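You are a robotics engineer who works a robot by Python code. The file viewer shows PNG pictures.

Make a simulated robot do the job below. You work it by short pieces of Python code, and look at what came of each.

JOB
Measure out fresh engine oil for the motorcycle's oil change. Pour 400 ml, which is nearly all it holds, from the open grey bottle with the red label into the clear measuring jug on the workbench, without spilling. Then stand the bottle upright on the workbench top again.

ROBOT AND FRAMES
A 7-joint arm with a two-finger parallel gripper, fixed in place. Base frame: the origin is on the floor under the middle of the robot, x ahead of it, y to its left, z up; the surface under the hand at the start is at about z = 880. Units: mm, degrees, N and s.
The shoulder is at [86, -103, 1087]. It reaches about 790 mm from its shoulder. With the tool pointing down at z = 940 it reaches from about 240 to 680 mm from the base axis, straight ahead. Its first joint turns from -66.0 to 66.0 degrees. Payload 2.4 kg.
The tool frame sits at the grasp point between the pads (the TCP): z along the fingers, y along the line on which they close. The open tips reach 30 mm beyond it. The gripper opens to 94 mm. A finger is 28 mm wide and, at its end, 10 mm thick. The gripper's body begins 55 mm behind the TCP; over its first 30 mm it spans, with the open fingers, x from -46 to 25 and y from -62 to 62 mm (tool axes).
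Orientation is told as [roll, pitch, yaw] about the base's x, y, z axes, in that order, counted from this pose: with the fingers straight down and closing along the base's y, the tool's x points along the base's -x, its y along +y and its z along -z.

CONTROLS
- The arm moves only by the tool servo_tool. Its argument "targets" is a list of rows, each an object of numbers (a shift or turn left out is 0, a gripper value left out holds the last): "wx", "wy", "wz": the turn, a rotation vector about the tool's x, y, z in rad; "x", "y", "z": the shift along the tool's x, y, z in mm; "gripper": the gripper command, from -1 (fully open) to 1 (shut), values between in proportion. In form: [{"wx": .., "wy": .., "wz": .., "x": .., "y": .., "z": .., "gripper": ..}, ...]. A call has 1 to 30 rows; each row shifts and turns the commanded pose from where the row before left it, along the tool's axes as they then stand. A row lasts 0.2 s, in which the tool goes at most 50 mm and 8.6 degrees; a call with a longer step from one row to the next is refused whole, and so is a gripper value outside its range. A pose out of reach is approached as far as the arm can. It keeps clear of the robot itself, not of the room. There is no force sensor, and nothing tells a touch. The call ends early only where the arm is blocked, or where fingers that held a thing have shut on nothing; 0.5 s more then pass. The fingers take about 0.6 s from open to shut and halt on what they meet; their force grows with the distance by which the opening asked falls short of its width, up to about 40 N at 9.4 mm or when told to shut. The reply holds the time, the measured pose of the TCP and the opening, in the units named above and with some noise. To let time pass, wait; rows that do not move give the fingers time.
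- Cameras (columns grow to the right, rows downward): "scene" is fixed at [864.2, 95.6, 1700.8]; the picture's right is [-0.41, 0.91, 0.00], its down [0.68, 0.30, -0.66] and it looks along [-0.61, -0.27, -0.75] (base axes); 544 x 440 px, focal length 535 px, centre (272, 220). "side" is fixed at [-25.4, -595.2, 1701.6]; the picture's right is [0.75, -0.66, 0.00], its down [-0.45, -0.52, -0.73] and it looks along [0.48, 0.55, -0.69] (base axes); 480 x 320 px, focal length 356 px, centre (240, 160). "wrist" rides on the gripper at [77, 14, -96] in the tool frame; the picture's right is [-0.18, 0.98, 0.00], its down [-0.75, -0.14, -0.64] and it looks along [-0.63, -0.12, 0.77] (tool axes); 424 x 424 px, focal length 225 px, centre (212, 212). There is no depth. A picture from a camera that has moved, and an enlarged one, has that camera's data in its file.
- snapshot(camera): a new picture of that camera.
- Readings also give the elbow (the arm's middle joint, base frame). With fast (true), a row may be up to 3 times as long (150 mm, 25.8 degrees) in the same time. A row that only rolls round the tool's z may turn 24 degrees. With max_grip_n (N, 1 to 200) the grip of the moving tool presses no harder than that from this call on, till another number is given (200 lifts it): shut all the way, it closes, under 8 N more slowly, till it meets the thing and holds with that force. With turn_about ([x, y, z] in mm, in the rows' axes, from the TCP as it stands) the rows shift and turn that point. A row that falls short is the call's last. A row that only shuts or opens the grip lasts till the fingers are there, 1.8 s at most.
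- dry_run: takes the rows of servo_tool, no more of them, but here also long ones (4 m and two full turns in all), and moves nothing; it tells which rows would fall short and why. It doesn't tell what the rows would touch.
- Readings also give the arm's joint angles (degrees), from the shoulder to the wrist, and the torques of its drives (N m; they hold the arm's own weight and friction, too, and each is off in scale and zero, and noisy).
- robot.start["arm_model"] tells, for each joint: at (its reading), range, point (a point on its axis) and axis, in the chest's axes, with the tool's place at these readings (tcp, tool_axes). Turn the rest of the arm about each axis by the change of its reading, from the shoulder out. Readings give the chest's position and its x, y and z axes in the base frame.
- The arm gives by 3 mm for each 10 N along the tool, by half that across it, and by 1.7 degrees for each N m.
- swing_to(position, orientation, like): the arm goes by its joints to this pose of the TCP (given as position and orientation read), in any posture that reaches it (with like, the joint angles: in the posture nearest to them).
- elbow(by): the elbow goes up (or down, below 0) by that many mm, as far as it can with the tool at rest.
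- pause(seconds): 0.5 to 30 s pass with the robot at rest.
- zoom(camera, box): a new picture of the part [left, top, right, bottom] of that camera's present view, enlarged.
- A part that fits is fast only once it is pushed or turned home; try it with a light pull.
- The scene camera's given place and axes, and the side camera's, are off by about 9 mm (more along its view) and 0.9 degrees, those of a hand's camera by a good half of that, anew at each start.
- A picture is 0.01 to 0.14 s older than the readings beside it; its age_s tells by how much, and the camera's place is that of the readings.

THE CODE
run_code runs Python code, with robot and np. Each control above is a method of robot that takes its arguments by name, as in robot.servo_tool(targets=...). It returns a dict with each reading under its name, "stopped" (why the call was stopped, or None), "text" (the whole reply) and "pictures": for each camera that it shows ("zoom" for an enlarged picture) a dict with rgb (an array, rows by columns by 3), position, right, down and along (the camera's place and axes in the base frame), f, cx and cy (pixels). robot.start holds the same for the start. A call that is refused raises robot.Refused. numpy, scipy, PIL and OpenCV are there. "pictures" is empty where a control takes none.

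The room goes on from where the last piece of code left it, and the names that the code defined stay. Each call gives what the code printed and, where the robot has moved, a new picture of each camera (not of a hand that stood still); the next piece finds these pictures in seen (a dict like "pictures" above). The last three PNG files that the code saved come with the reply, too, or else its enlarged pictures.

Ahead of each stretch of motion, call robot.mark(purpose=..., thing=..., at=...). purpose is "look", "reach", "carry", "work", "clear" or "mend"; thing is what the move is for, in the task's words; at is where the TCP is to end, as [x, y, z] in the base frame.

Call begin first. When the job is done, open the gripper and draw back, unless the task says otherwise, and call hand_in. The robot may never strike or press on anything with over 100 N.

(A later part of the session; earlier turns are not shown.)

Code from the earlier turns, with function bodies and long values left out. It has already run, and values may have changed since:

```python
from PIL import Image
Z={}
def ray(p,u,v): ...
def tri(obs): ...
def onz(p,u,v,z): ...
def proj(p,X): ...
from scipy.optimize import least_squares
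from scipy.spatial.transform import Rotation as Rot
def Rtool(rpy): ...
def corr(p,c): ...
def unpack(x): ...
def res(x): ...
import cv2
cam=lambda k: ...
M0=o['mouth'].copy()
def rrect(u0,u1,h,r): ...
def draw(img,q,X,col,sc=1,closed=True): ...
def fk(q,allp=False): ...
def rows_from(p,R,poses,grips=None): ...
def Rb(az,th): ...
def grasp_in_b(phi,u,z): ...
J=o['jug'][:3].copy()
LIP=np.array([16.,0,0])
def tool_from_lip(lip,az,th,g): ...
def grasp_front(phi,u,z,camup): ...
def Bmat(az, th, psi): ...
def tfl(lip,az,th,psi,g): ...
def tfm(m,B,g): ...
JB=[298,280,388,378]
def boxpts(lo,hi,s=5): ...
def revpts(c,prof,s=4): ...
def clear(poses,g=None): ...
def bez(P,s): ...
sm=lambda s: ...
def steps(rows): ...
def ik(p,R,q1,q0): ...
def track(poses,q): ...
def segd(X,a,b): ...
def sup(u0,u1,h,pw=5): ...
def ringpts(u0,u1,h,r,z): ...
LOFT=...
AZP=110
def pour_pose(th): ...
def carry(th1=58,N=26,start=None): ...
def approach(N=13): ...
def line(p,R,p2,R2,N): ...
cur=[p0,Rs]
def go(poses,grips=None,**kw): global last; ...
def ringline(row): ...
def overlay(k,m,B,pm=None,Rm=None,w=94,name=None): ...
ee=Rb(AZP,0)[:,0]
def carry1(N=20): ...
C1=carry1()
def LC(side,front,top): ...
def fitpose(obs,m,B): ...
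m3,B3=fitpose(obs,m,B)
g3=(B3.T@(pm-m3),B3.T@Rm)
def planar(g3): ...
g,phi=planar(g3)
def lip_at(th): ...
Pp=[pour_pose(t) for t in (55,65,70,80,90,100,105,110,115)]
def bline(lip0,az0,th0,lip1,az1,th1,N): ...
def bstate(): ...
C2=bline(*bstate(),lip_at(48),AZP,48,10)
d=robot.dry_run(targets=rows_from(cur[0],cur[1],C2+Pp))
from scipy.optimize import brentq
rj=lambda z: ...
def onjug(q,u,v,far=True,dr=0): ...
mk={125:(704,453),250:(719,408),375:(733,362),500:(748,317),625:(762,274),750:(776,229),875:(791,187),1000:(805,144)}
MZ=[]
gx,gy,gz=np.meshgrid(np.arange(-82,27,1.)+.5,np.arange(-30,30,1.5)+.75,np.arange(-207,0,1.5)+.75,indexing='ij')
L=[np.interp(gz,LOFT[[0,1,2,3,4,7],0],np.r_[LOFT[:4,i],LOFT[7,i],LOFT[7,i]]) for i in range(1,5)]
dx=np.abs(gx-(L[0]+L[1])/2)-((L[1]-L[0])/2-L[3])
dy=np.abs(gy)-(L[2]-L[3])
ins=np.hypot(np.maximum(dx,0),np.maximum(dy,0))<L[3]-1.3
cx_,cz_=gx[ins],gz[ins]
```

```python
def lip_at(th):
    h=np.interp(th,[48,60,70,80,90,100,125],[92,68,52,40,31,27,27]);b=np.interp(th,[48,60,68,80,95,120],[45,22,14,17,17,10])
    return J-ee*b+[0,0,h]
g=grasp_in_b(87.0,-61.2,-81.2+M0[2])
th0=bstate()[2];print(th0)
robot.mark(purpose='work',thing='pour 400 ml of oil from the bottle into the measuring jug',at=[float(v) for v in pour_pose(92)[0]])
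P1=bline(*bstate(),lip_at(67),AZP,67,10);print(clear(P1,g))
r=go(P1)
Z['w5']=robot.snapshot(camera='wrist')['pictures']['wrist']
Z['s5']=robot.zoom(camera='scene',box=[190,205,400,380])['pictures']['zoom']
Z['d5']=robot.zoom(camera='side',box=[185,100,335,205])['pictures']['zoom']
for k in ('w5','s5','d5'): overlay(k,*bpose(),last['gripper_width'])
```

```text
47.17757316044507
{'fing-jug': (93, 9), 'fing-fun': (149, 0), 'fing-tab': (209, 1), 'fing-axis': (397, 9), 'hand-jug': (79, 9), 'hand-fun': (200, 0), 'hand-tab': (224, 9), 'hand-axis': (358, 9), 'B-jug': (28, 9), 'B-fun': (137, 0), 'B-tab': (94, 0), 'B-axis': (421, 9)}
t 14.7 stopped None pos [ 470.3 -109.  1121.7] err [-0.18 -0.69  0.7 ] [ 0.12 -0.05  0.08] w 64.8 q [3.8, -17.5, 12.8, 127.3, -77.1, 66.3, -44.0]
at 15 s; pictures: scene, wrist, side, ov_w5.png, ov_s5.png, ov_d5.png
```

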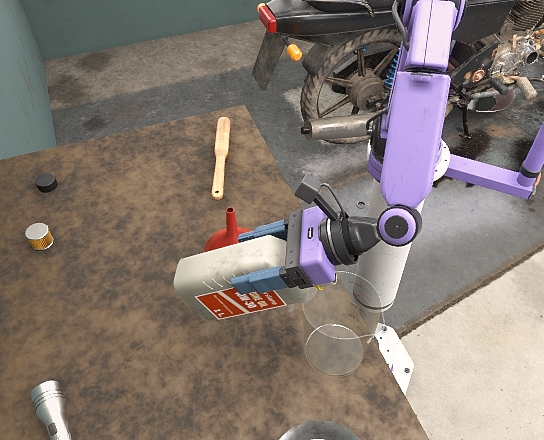

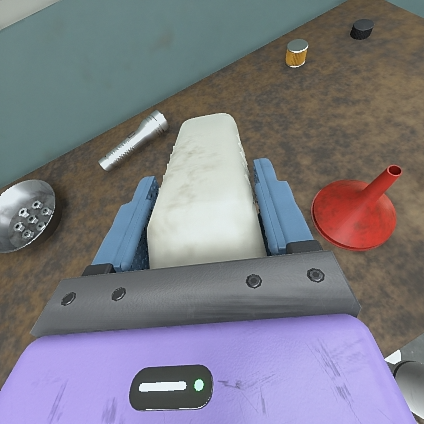

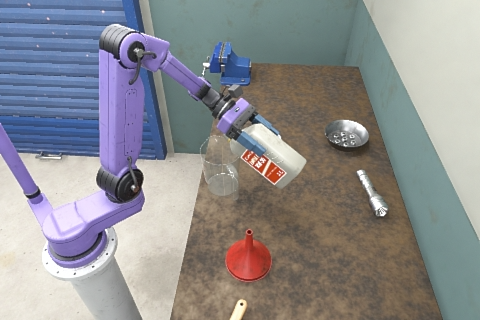

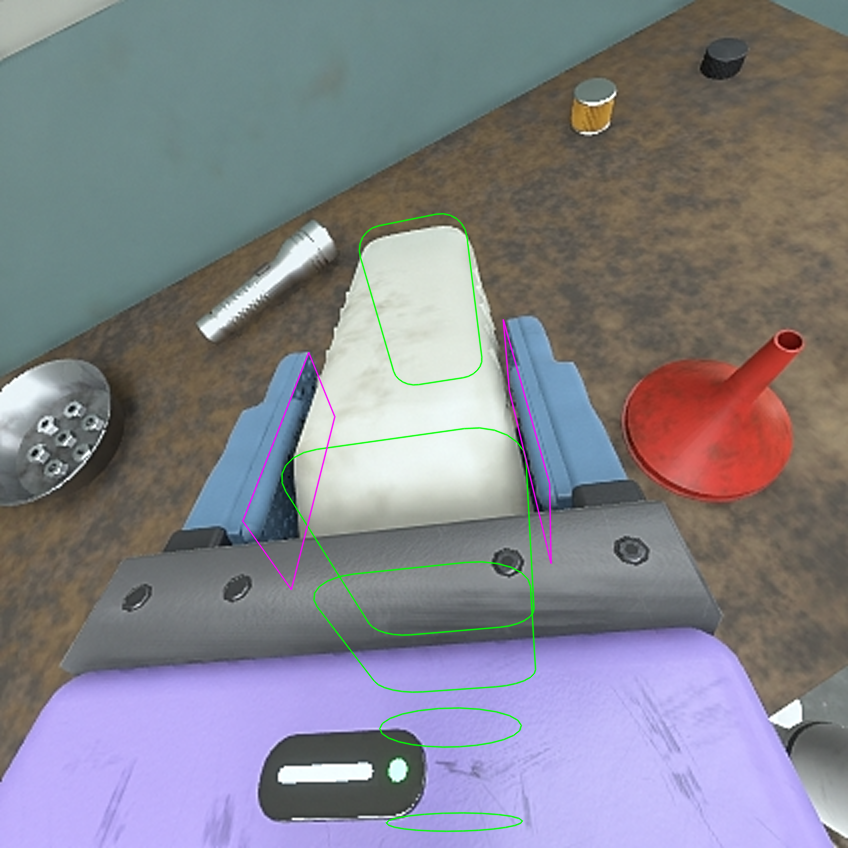

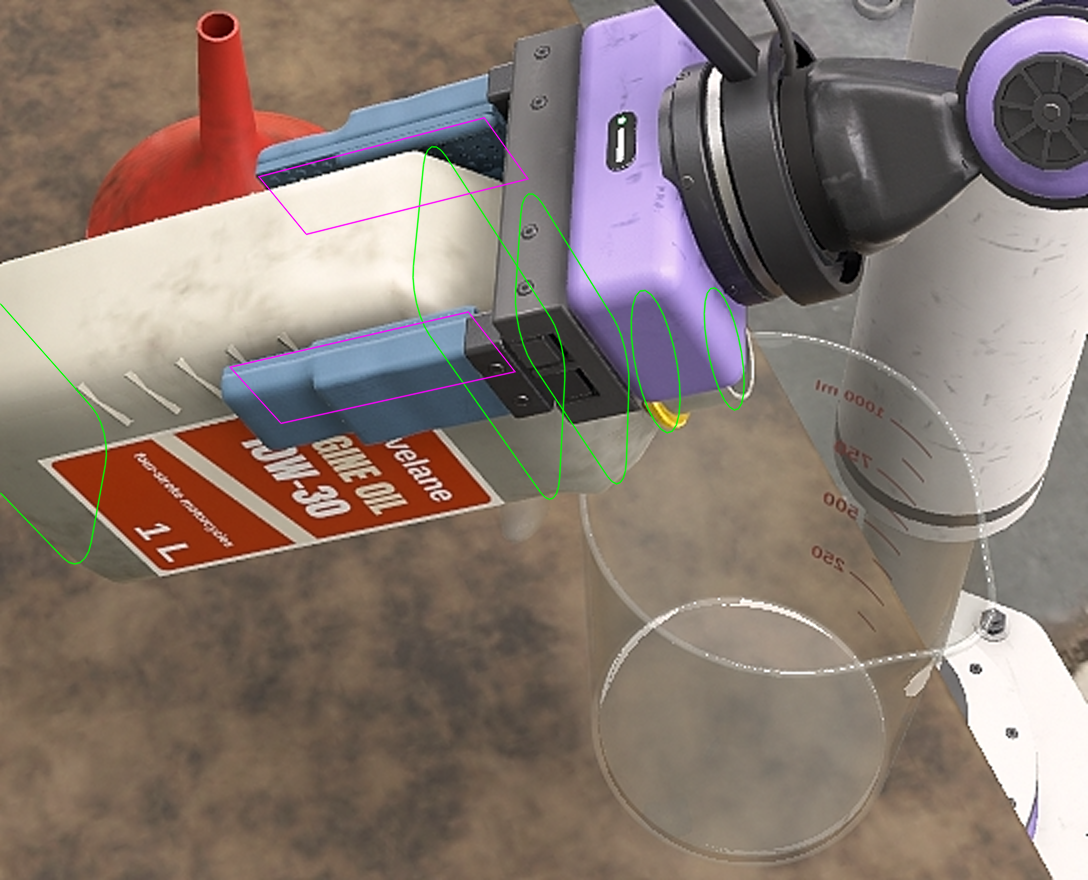

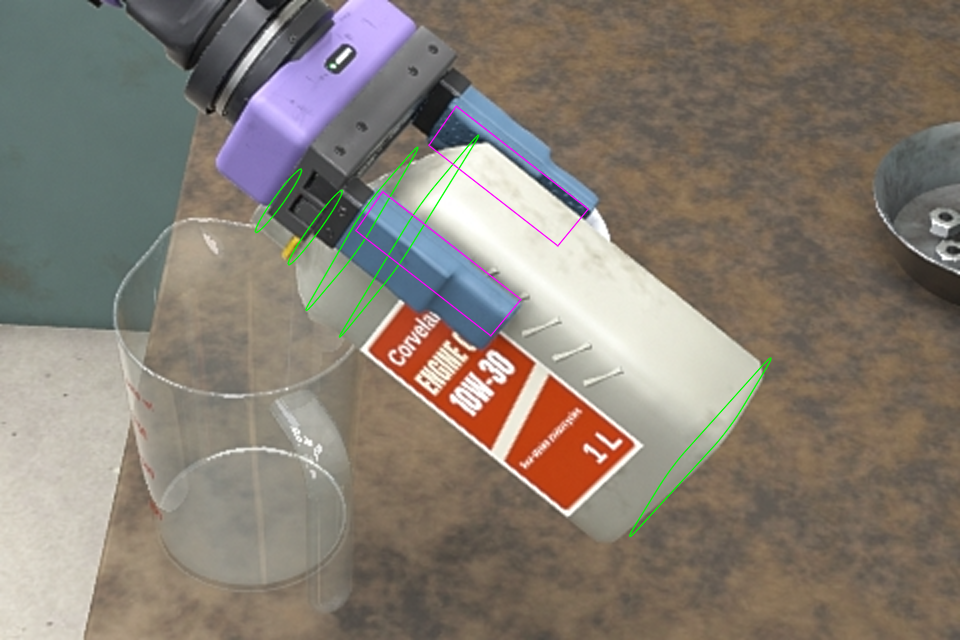

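```python
m,B,pm,Rm=bpose()
obs=[('s5',505,504,LC(-1,1,1)),('s5',161,576,LC(-1,1,0)),('s5',38,461,LC(-1,0,0)),('d5',360,350,LC(1,1,1)),('d5',568,516,LC(1,1,0)),('d5',643,445,LC(1,0,0))]
m5,B5=fitpose(obs,m,B)
def rep(m5,B5,pm,Rm):
    g5=(B5.T@(pm-m5),B5.T@Rm);print(m5,Rot.from_matrix(B5).as_euler('ZYX',degrees=True),'g',g5[0],planar(g5)[1],'lip-J',m5+B5@LIP-J)
    for X in ([-46,0,-55],[-46,0,-75],[-14,0,-35],[-14,0,30],[14,0,30]): print('  ',X,g5[0]+g5[1]@np.array(X))
    return g5
g5=rep(m5,B5,cur[0],cur[1])
obs=[('s4',427,471,LC(-1,1,1)),('s4',157,598,LC(-1,1,0)),('s4',607,268,np.zeros(3)),('d4',407,337,LC(1,1,1)),('d4',575,534,LC(1,1,0)),('d4',681,497,LC(1,0,0))]
p4,R4=C2[-1];B=R4@g[1].T;m4,B4=fitpose(obs,p4-B@g[0],B);g4=rep(m4,B4,p4,R4)
_=rep(m3,B3,*C1[-1])
a=robot.zoom(camera='wrist',box=[130,90,300,280])['pictures']['zoom']
Image.fromarray(np.hstack([cv2.resize(Z[k]['rgb'][90:280,130:300],None,fx=3,fy=3,interpolation=cv2.INTER_CUBIC) for k in ('w3','w4','w5')])).save('cmp.png')
```

```text
res [ 0.3 -0.2 -0.7 -0.   0.1  0.3 -0.  -0.2 -0.2 -0.  -0.2  0.2]
[ 435.78  -14.85 1101.16] [109.51  62.94  -0.41] g [-63.    -0.92 -79.76] 91.05513510844298 lip-J [  3.88 -12.36  62.06]
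   [-46, 0, -55] [-16.    -0.71 -25.62]
   [-46, 0, -75] [-15.63  -0.7   -5.62]
   [-14, 0, -35] [-48.36  -0.85 -45.03]
   [-14, 0, 30] [ -49.56   -0.88 -110.01]
   [14, 0, 30] [ -77.55   -0.99 -109.5 ]
res [ 1.1  0.4 -1.2  0.1 -1.2 -0.2 -0.4  0.5 -1.1  0.1 -0.4 -1. ]
[ 448.95  -48.33 1131.84] [110.79  46.44   0.56] g [-60.55   0.88 -81.42] 87.73804742643183 lip-J [ 15.57 -42.39  95.38]
   [-46, 0, -55] [-16.76   0.45 -24.65]
   [-46, 0, -75] [-17.55   0.45  -4.66]
   [-14, 0, -35] [-47.95   0.75 -45.9 ]
   [-14, 0, 30] [ -45.38    0.74 -110.85]
   [14, 0, 30] [ -73.36    1.01 -111.95]
[ 452.09  -87.15 1163.09] [106.01  22.52  -0.17] g [-60.84   0.81 -81.99] 86.4774121704956 lip-J [ 18.55 -77.31 132.1 ]
   [-46, 0, -55] [-18.3    0.63 -24.27]
   [-46, 0, -75] [-19.53   0.58  -4.3 ]
   [-14, 0, -35] [-49.01   0.7  -46.19]
   [-14, 0, 30] [ -45.02    0.9  -111.07]
   [14, 0, 30] [ -72.97    0.91 -112.79]
at 15 s; pictures: cmp.png
```

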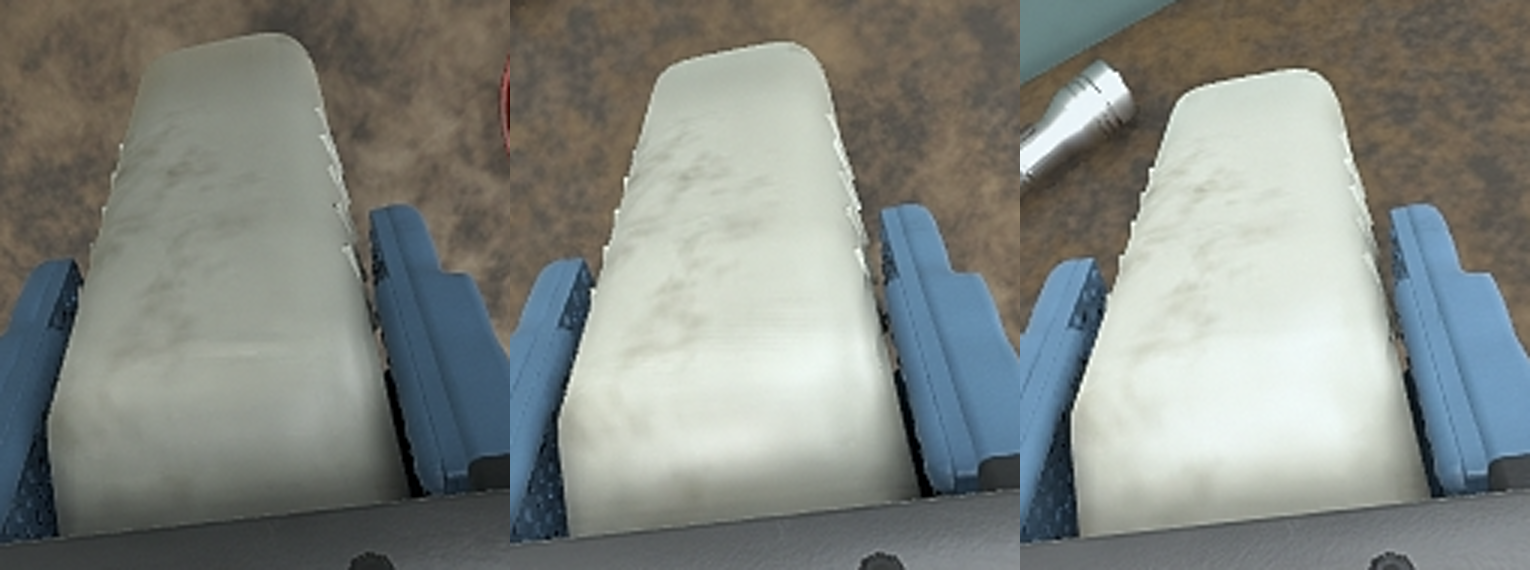

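```python
g=grasp_in_b(91.0,-63,-80+M0[2]);print(bstate())
def pour_to(ths):
    l0,az,t0=bstate();off=l0-lip_at(t0);N=len(ths)
    return [tool_from_lip(lip_at(t)+off*(1-sm((i+1)/min(N,6))),AZP,t,g) for i,t in enumerate(ths)]
ths=np.r_[63.6,64.8,66.2,67.5,68.6,69.4,np.linspace(70,79,24)]
P2=pour_to(ths);Pp=[pour_pose(t) for t in (90,100,105,110)]
print(clear(P2,g),clear(Pp,g),sep='\n')
d=robot.dry_run(targets=rows_from(cur[0],cur[1],P2[::2]+Pp));print(d['text'])
r=go(P2)
def look(tag):
    Z['s'+tag]=robot.zoom(camera='scene',box=JB)['pictures']['zoom']
    Z['d'+tag]=robot.zoom(camera='side',box=[185,110,320,205])['pictures']['zoom']
    q=cam('s'+tag);img=cv2.resize(q['rgb'],None,fx=2,fy=2,interpolation=cv2.INTER_CUBIC)
    Image.fromarray(img).save('jug.png')
    overlay('d'+tag,*bpose(),last['gripper_width'],name='side.png')
look('6')
```

```text
(array([ 433.83,   -7.62, 1086.93]), np.float64(110.0), np.float64(63.0))
{'fing-jug': (93, 0), 'fing-fun': (159, 0), 'fing-tab': (216, 0), 'fing-axis': (392, 29), 'hand-jug': (68, 29), 'hand-fun': (209, 5), 'hand-tab': (213, 29), 'hand-axis': (355, 21), 'B-jug': (24, 29), 'B-fun': (147, 0), 'B-tab': (109, 0), 'B-axis': (420, 0)}
{'fing-jug': (94, 1), 'fing-fun': (180, 0), 'fing-tab': (239, 1), 'fing-axis': (370, 3), 'hand-jug': (27, 3), 'hand-fun': (214, 0), 'hand-tab': (139, 3), 'hand-axis': (351, 3), 'B-jug': (21, 0), 'B-fun': (166, 0), 'B-tab': (166, 0), 'B-axis': (415, 3)}
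every row is in reach
t 21.0 stopped None pos [ 468.4  -98.7 1129.8] err [1.19 0.63 1.46] [ 0.09  0.03 -0.1 ] w 64.8 q [1.3, -19.3, 20.1, 130.2, -86.6, 80.3, -30.1]
at 22 s; pictures: scene, wrist, side, jug.png, side.png
```

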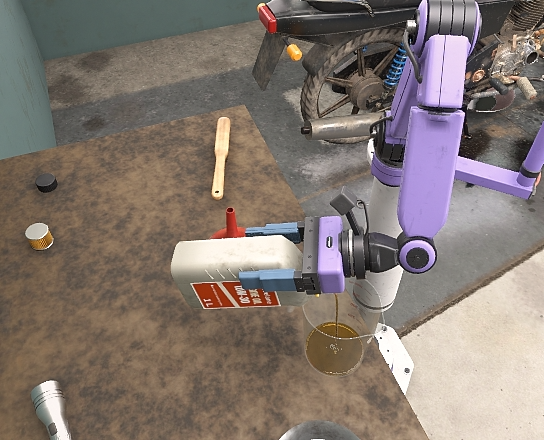

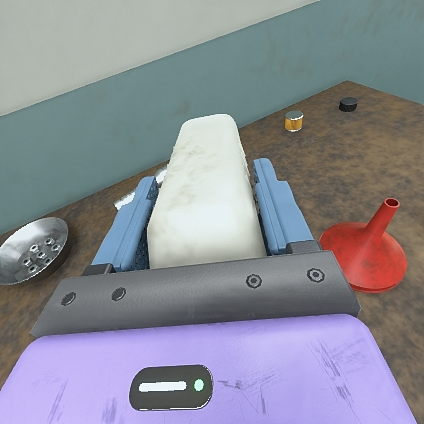

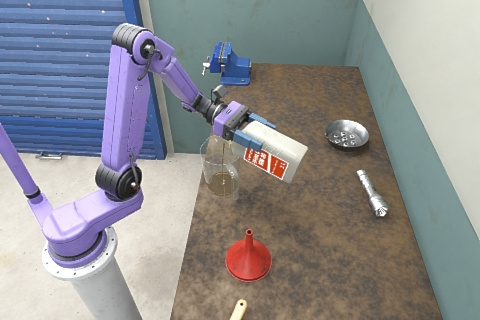

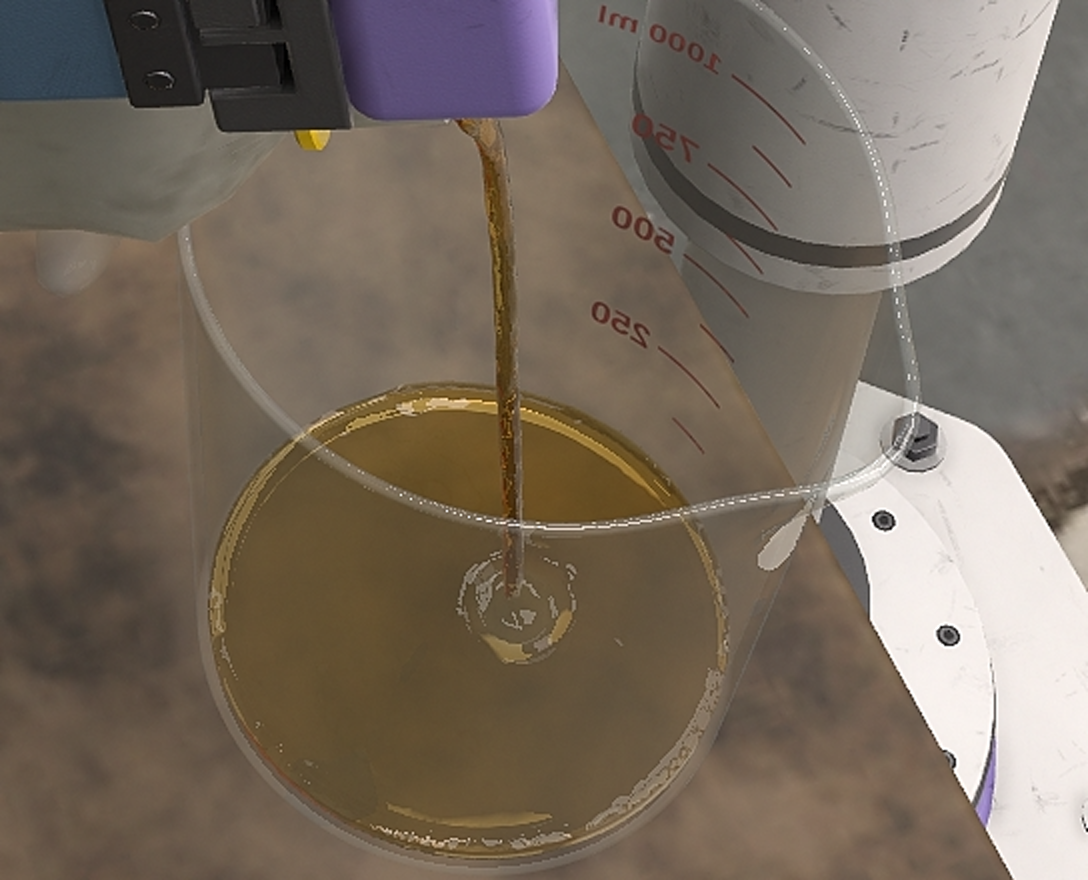

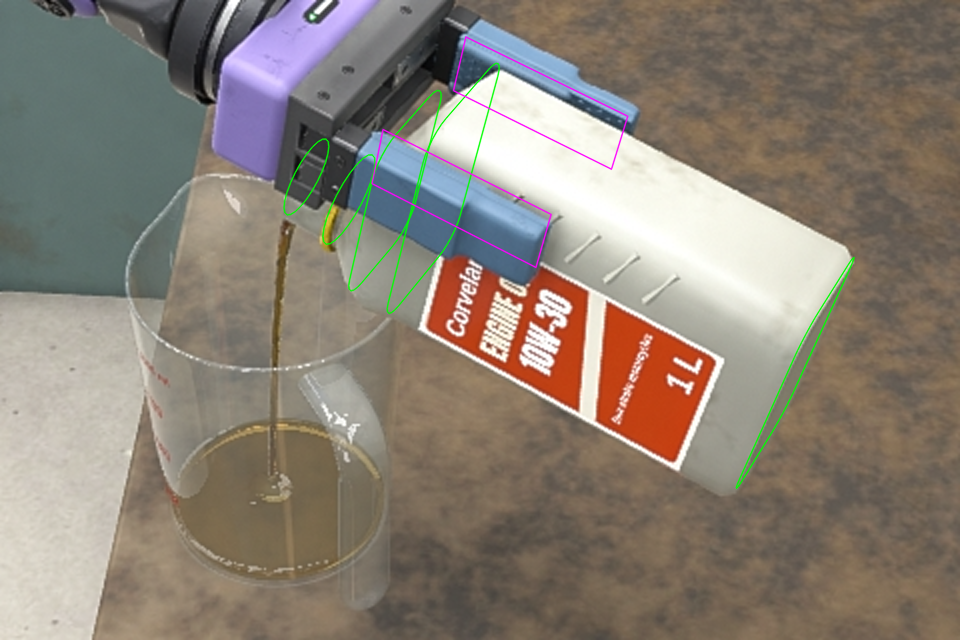

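```python
r=go(pour_to(np.linspace(79,88,29)[1:]))
look('7')
```

```text
t 31.5 stopped None pos [ 464.   -90.5 1134. ] err [ 0.43 -1.18  0.18] [-0.13  0.06 -0.1 ] w 64.7 q [-0.1, -19.9, 24.9, 131.3, -89.5, 89.1, -23.9]
at 33 s; pictures: scene, wrist, side, jug.png, side.png
```

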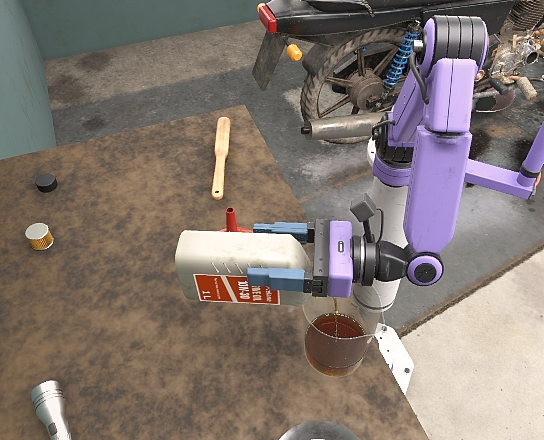

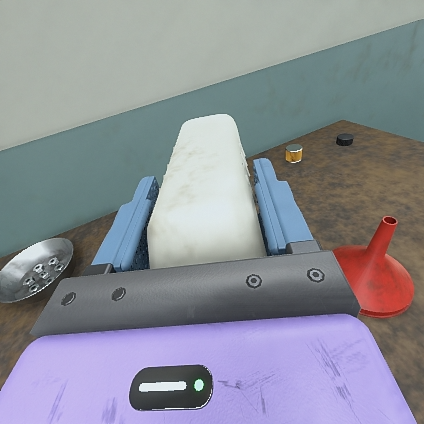

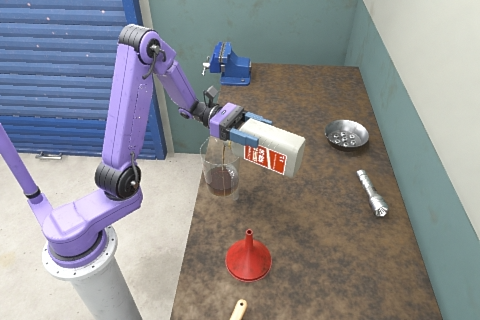

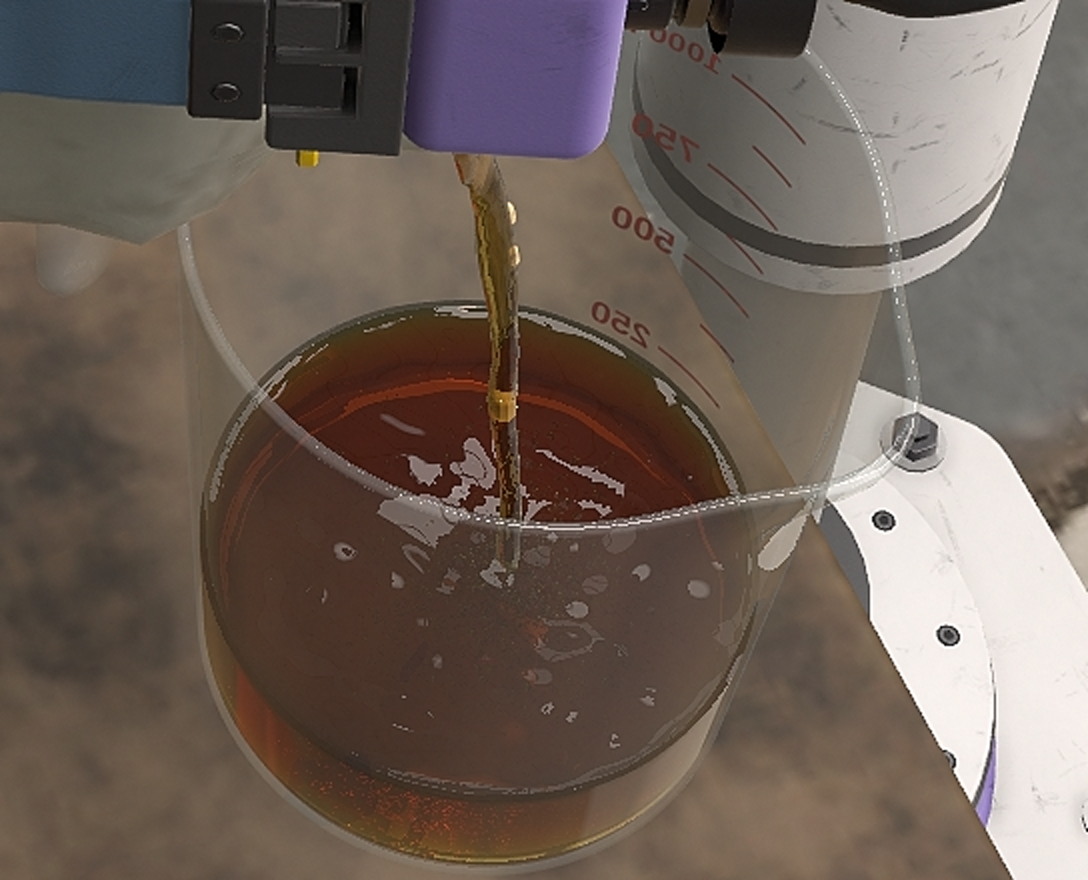

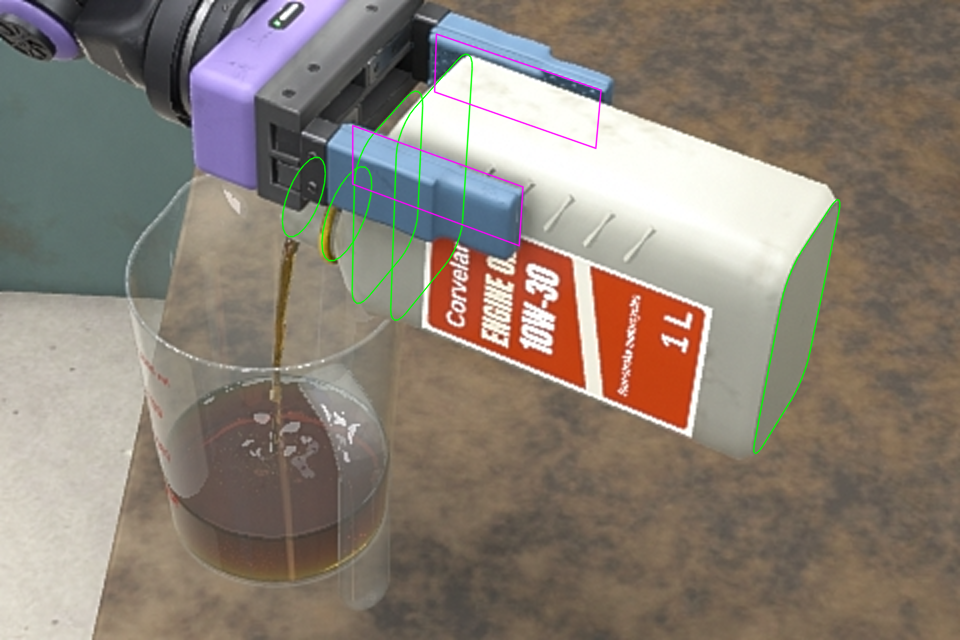

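```python
r=go(pour_to(np.linspace(88,91,11)[1:]))
look('8')
VS=list(mk.keys());pz=np.polyfit(VS,MZ,2);zV=lambda V:np.polyval(pz,V);Vz=lambda z:brentq(lambda V:zV(V)-z,-100,1200)
def fitlevel(q,l):
    s=least_squares(lambda x:[np.linalg.norm(onz(q,u/2,v/2,x[0])[:2]-J[:2])-x[1] for u,v in l],[920,50]);return s.x,Vz(s.x[0]),s.x[1]-rj(s.x[0]),s.fun
print(fitlevel(cam('s7'),[(460,301),(202,540),(500,800),(757,570),(700,412),(290,358)]))
from scipy.ndimage import map_coordinates
def autolevel(q,dr=-1.2):
    im=q['rgb'].astype(float).mean(2);best=[]
    t=np.radians(np.r_[np.arange(135,170,1.),np.arange(205,250,1.)]);Vs=np.arange(100,520,1.)
    for V in Vs:
        f=lambda z:map_coordinates(im,(proj(q,np.c_[J[0]+(rj(z)+dr)*np.cos(t),J[1]+(rj(z)+dr)*np.sin(t),z+0*t])-.5).T[::-1],order=1)
        best.append(np.median(f(zV(V)+.7)-f(zV(V)-.7)))
    return Vs[np.argmax(best)],max(best)
print(autolevel(cam('s7')),autolevel(cam('s8')))
```

```text
t 38.5 stopped None pos [ 463.1  -87.3 1136.9] err [ 0.93 -1.83  1.06] [-0.03  0.08 -0.  ] w 64.5 q [-0.5, -20.1, 26.4, 131.3, -90.1, 92.1, -22.4]
(array([913.41,  50.57]), 185.52638853783387, np.float64(-0.08723322937587596), array([-0.07, -0.35,  0.08,  0.38,  0.57, -0.61]))
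(np.float64(203.0), np.float64(29.3686329578896)) (np.float64(285.0), np.float64(38.137679972088605))
at 40 s; pictures: scene, wrist, side, jug.png, side.png
```

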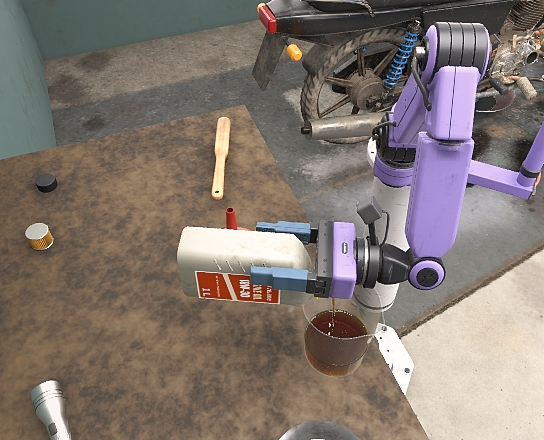

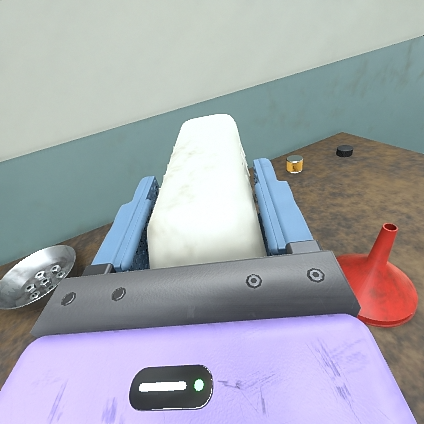

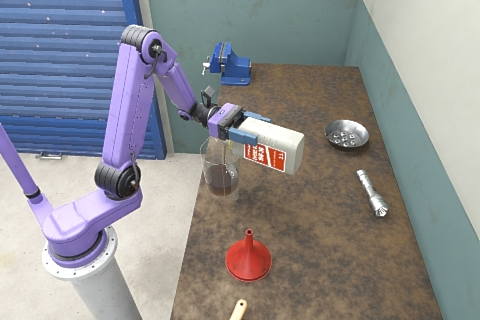

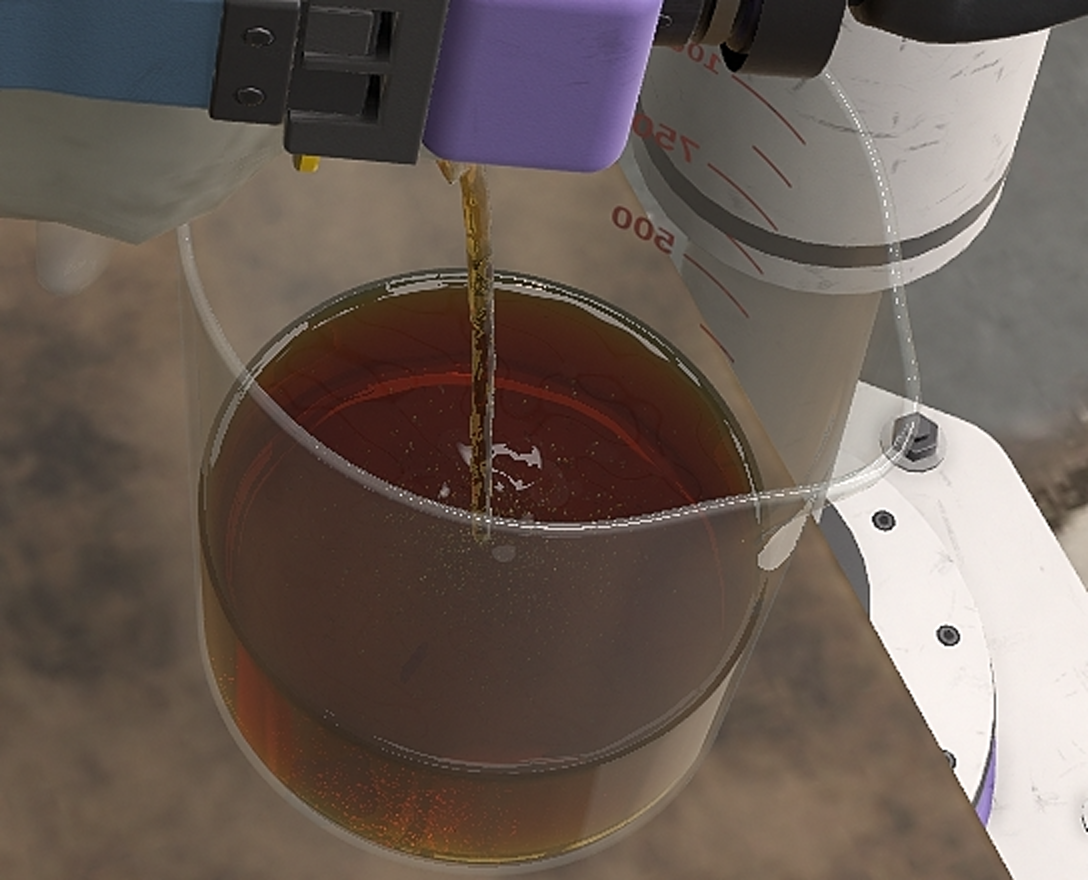

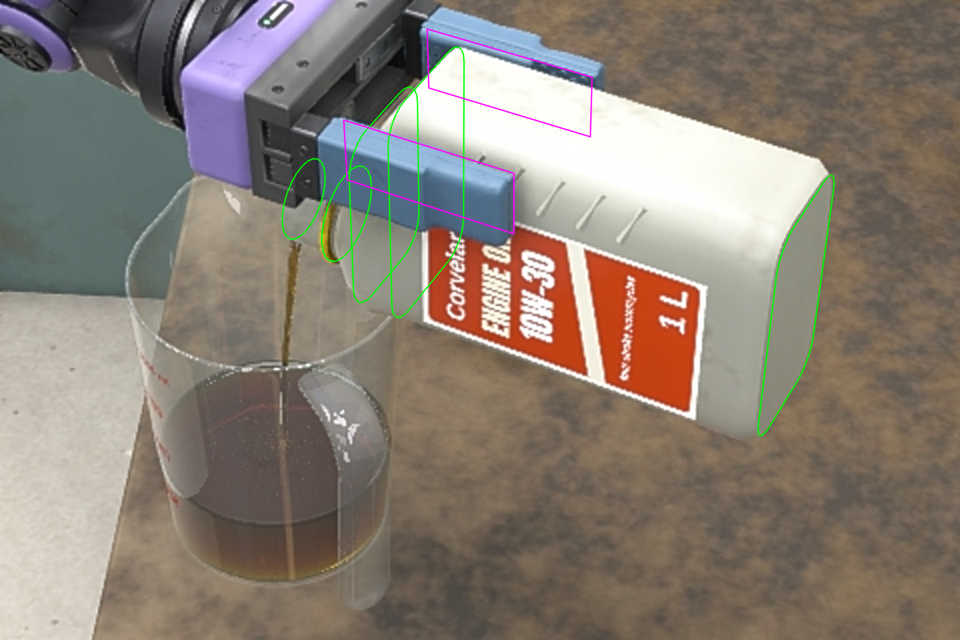

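```python
r=go(pour_to(np.linspace(91,95,13)[1:]))
look('9');print(autolevel(cam('s9')))
```

```text
t 45.9 stopped None pos [ 460.6  -80.7 1141.9] err [ 0.42 -0.68  2.37] [-0.02  0.07 -0.  ] w 64.4 q [-1.2, -20.3, 28.2, 131.6, -90.6, 96.2, -20.4]
(np.float64(353.0), np.float64(36.08462893160534))
at 47 s; pictures: scene, wrist, side, jug.png, side.png
```

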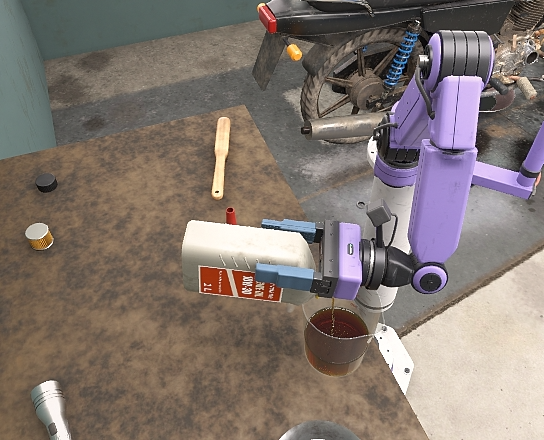

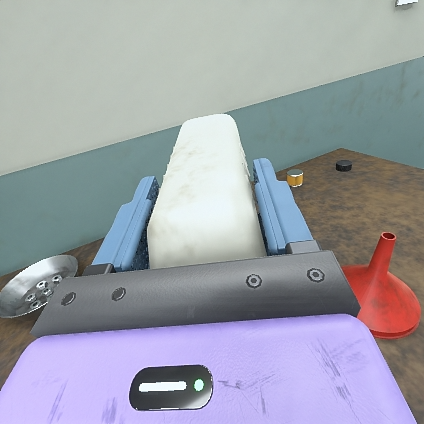

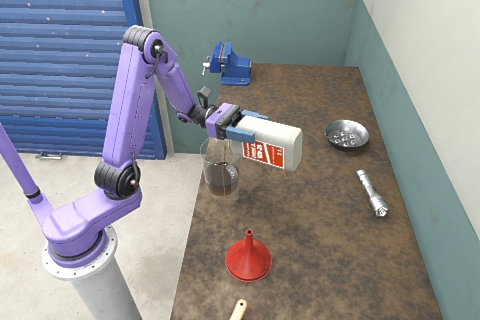

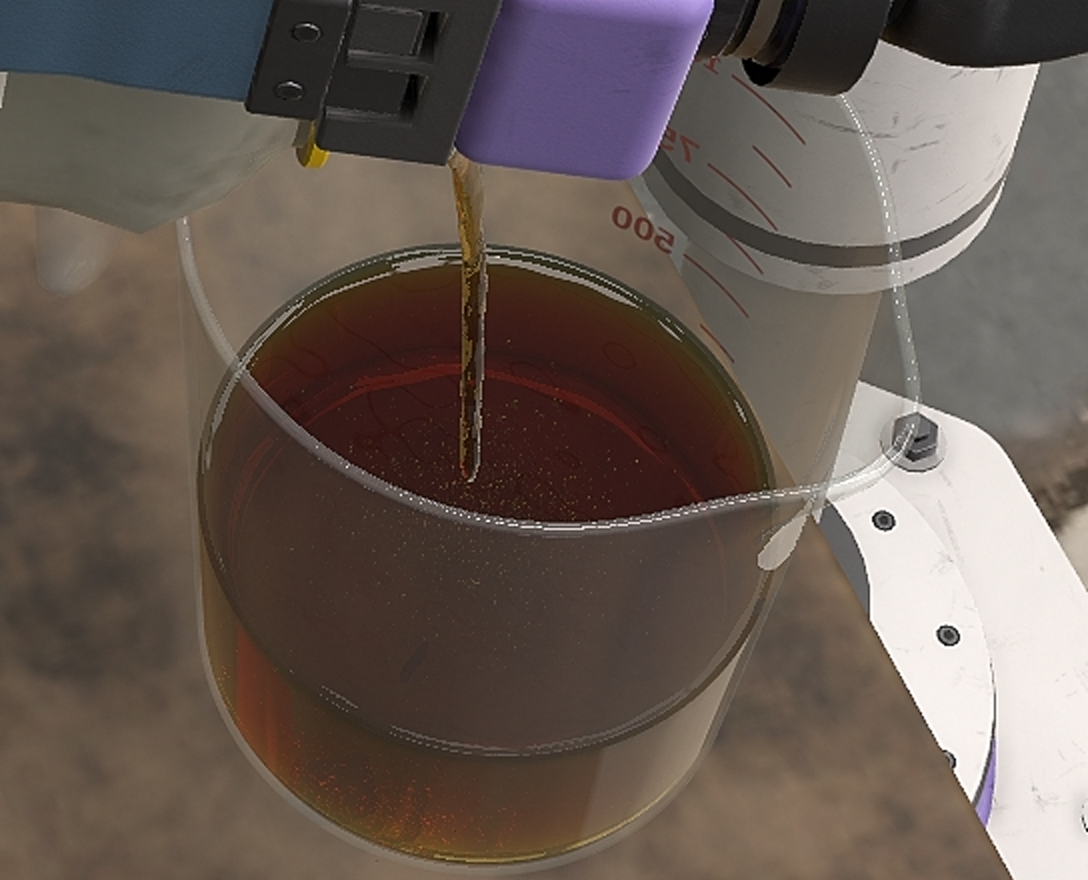

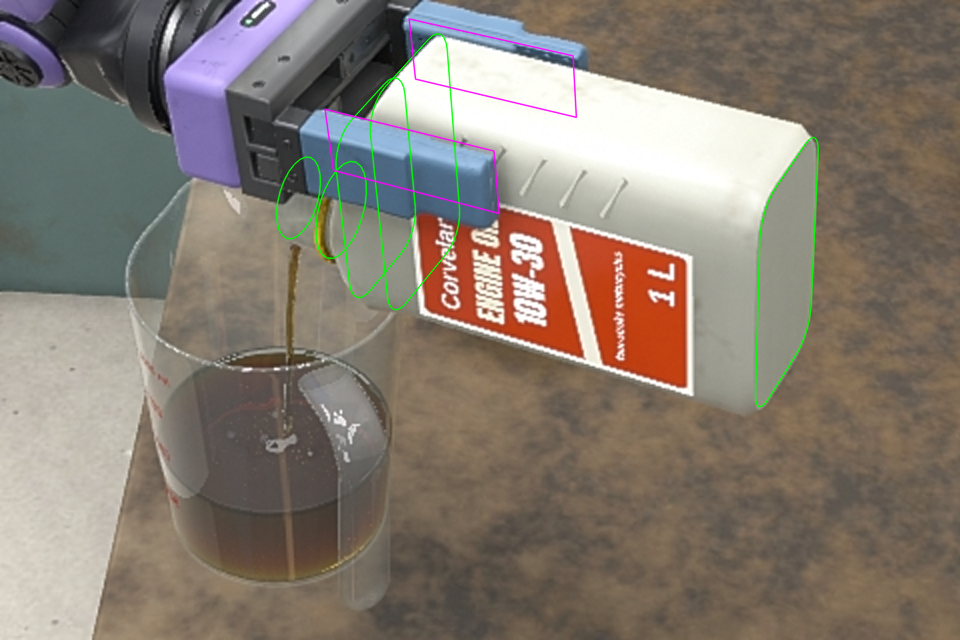

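```python
Z['s10']=robot.zoom(camera='scene',box=JB)['pictures']['zoom'];print(autolevel(cam('s10')))
print('floor',fitlevel(cam('sj0'),[(211,620),(465,395),(721,645),(490,857),(300,441),(630,463),(280,779),(660,790)]))
print('s6',fitlevel(cam('s6'),[(208,610),(460,382),(728,640),(490,853)]))
print('s9',fitlevel(cam('s9'),[(197,480),(460,244),(777,505),(510,757),(690,328),(280,315)]))
Image.fromarray(cv2.resize(Z['s10']['rgb'],None,fx=2,fy=2,interpolation=cv2.INTER_CUBIC)).save('jug.png',compress_level=1)
```

```text
(np.float64(383.0), np.float64(37.5417320234379))
floor (array([883.15,  47.72]), -47.578637121441574, np.float64(-0.9474337012848224), array([-0.39,  0.19,  0.38, -0.44, -0.34, -0.06,  0.46,  0.21]))
s6 (array([887.29,  48.42]), -16.45490431757193, np.float64(-0.521164728040084), array([-0.35, -0.13,  0.49, -0.  ]))
s9 (array([932. ,  51.7]), 335.6430509137822, np.float64(-0.18115580770611217), array([ 0.15, -0.16,  0.55, -0.13,  0.73, -1.14]))
at 51 s; pictures: jug.png
```

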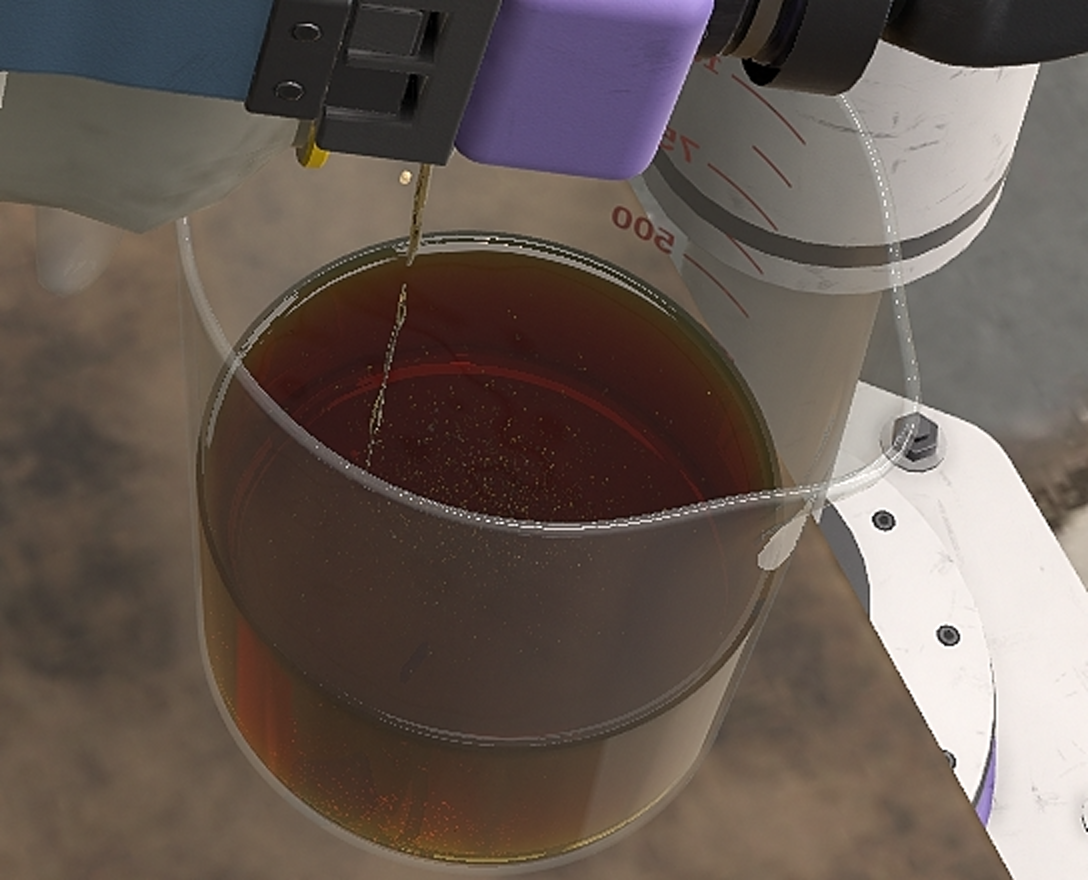

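```python
Z['s11']=robot.zoom(camera='scene',box=[293,302,383,375])['pictures']['zoom'];print(autolevel(cam('s11')))
Z['d11']=robot.zoom(camera='side',box=[182,147,262,200])['pictures']['zoom']
Image.fromarray(cv2.resize(Z['s11']['rgb'],None,fx=2,fy=2,interpolation=cv2.INTER_CUBIC)).save('jug.png',compress_level=1)
Image.fromarray(cv2.resize(Z['d11']['rgb'],None,fx=2,fy=2,interpolation=cv2.INTER_CUBIC)).save('side.png',compress_level=1)
for dr in (1.5,2,2.5):
    zz=[onjug(cam('sj0'),u/2,v/2,dr=dr)[2] for u,v in mk.values()];pp=np.polyfit(VS,zz,2);print(dr,np.polyval(pp,[0,375,400,425]))
```

```text
(np.float64(389.0), np.float64(43.247597444422546))
1.5 [886.28 933.78 936.79 939.78]
2 [885.23 932.8  935.82 938.81]
2.5 [884.2  931.83 934.85 937.85]
at 54 s; pictures: jug.png, side.png
```

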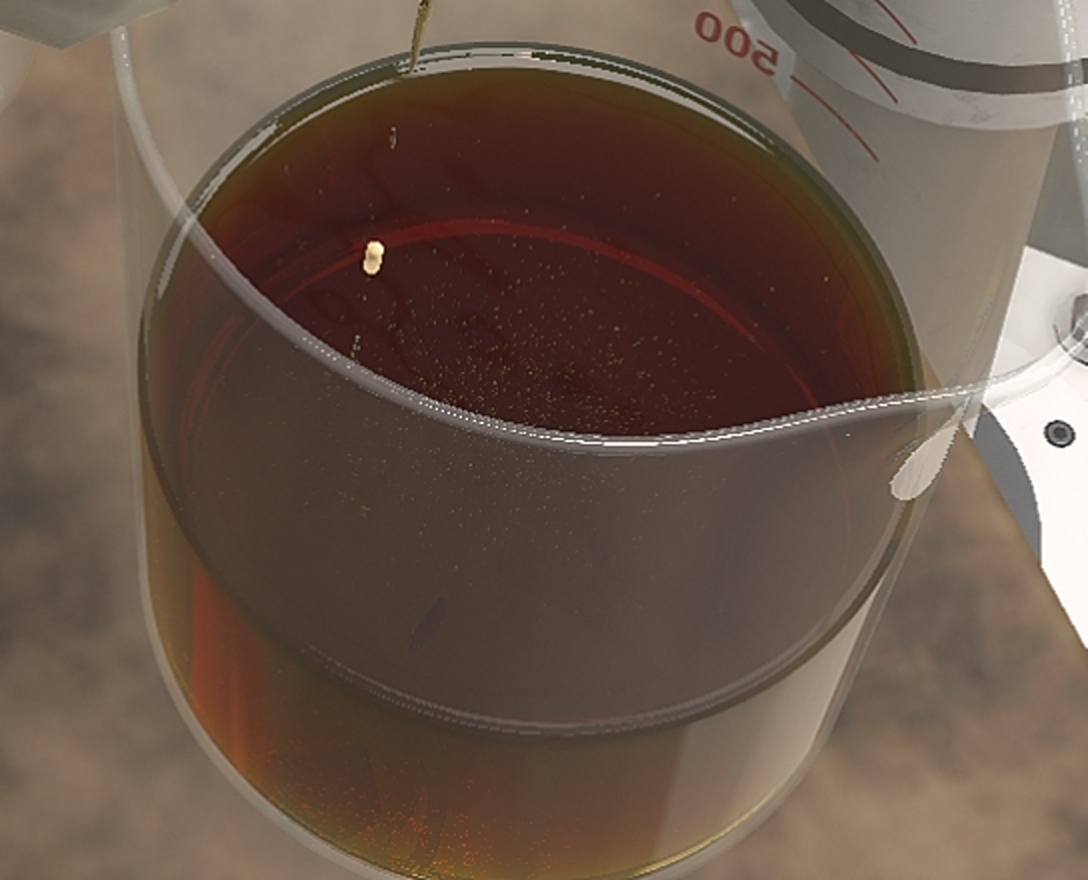

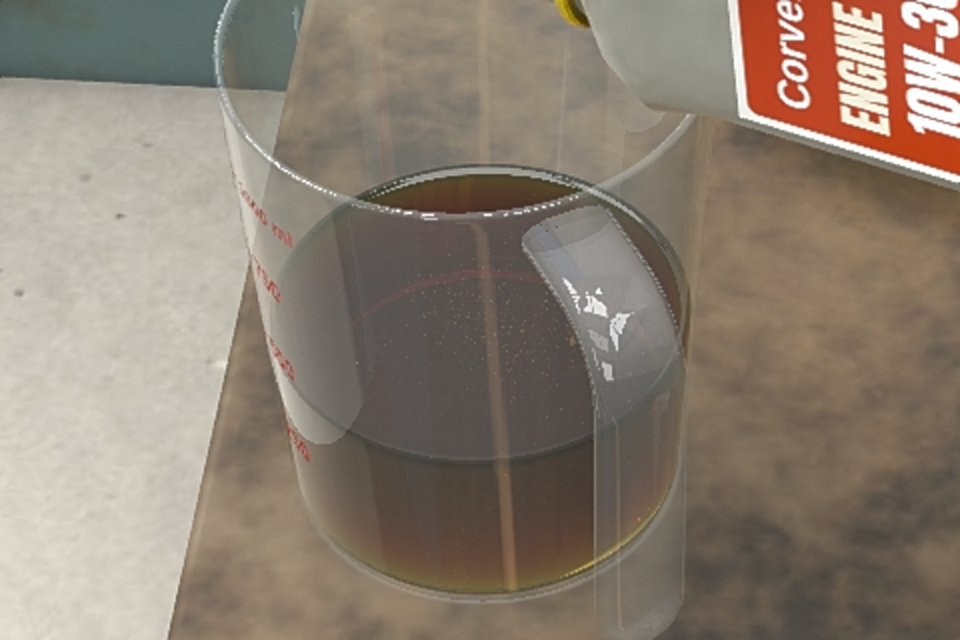

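```python
ths=95+(58-95)*sm(np.linspace(0,1,15)[1:])
def lip_back(th):
    h=np.interp(th,[48,60,70,80,90,100],[92,68,52,40,31,27]);b=np.interp(th,[58,80,95],[12,10,17])
    return J-ee*b+[0,0,h]
P3=[tool_from_lip(lip_back(t),AZP,t,g) for t in ths]
robot.mark(purpose='work',thing='tilt the oil bottle back to end the pour',at=[float(v) for v in P3[-1][0]])
cl=clear(P3[1::3],g);print(cl)
assert cl['B-jug'][0]>15
r=go(P3)
look('12');print(autolevel(cam('s12')))
```

```text
{'fing-jug': (93, 4), 'fing-fun': (158, 4), 'fing-tab': (214, 4), 'fing-axis': (383, 0), 'hand-jug': (52, 0), 'hand-fun': (211, 3), 'hand-tab': (191, 0), 'hand-axis': (355, 0), 'B-jug': (22, 0), 'B-fun': (142, 4), 'B-tab': (103, 4), 'B-axis': (418, 1)}
t 57.5 stopped None pos [ 471.4 -109.8 1121.4] err [ 0.31  0.2  -0.06] [-0.09 -0.03 -0.1 ] w 64.2 q [4.6, -16.6, 11.0, 125.3, -72.5, 63.0, -50.0]
(np.float64(357.0), np.float64(31.737791068313047))
at 59 s; pictures: scene, wrist, side, jug.png, side.png
```

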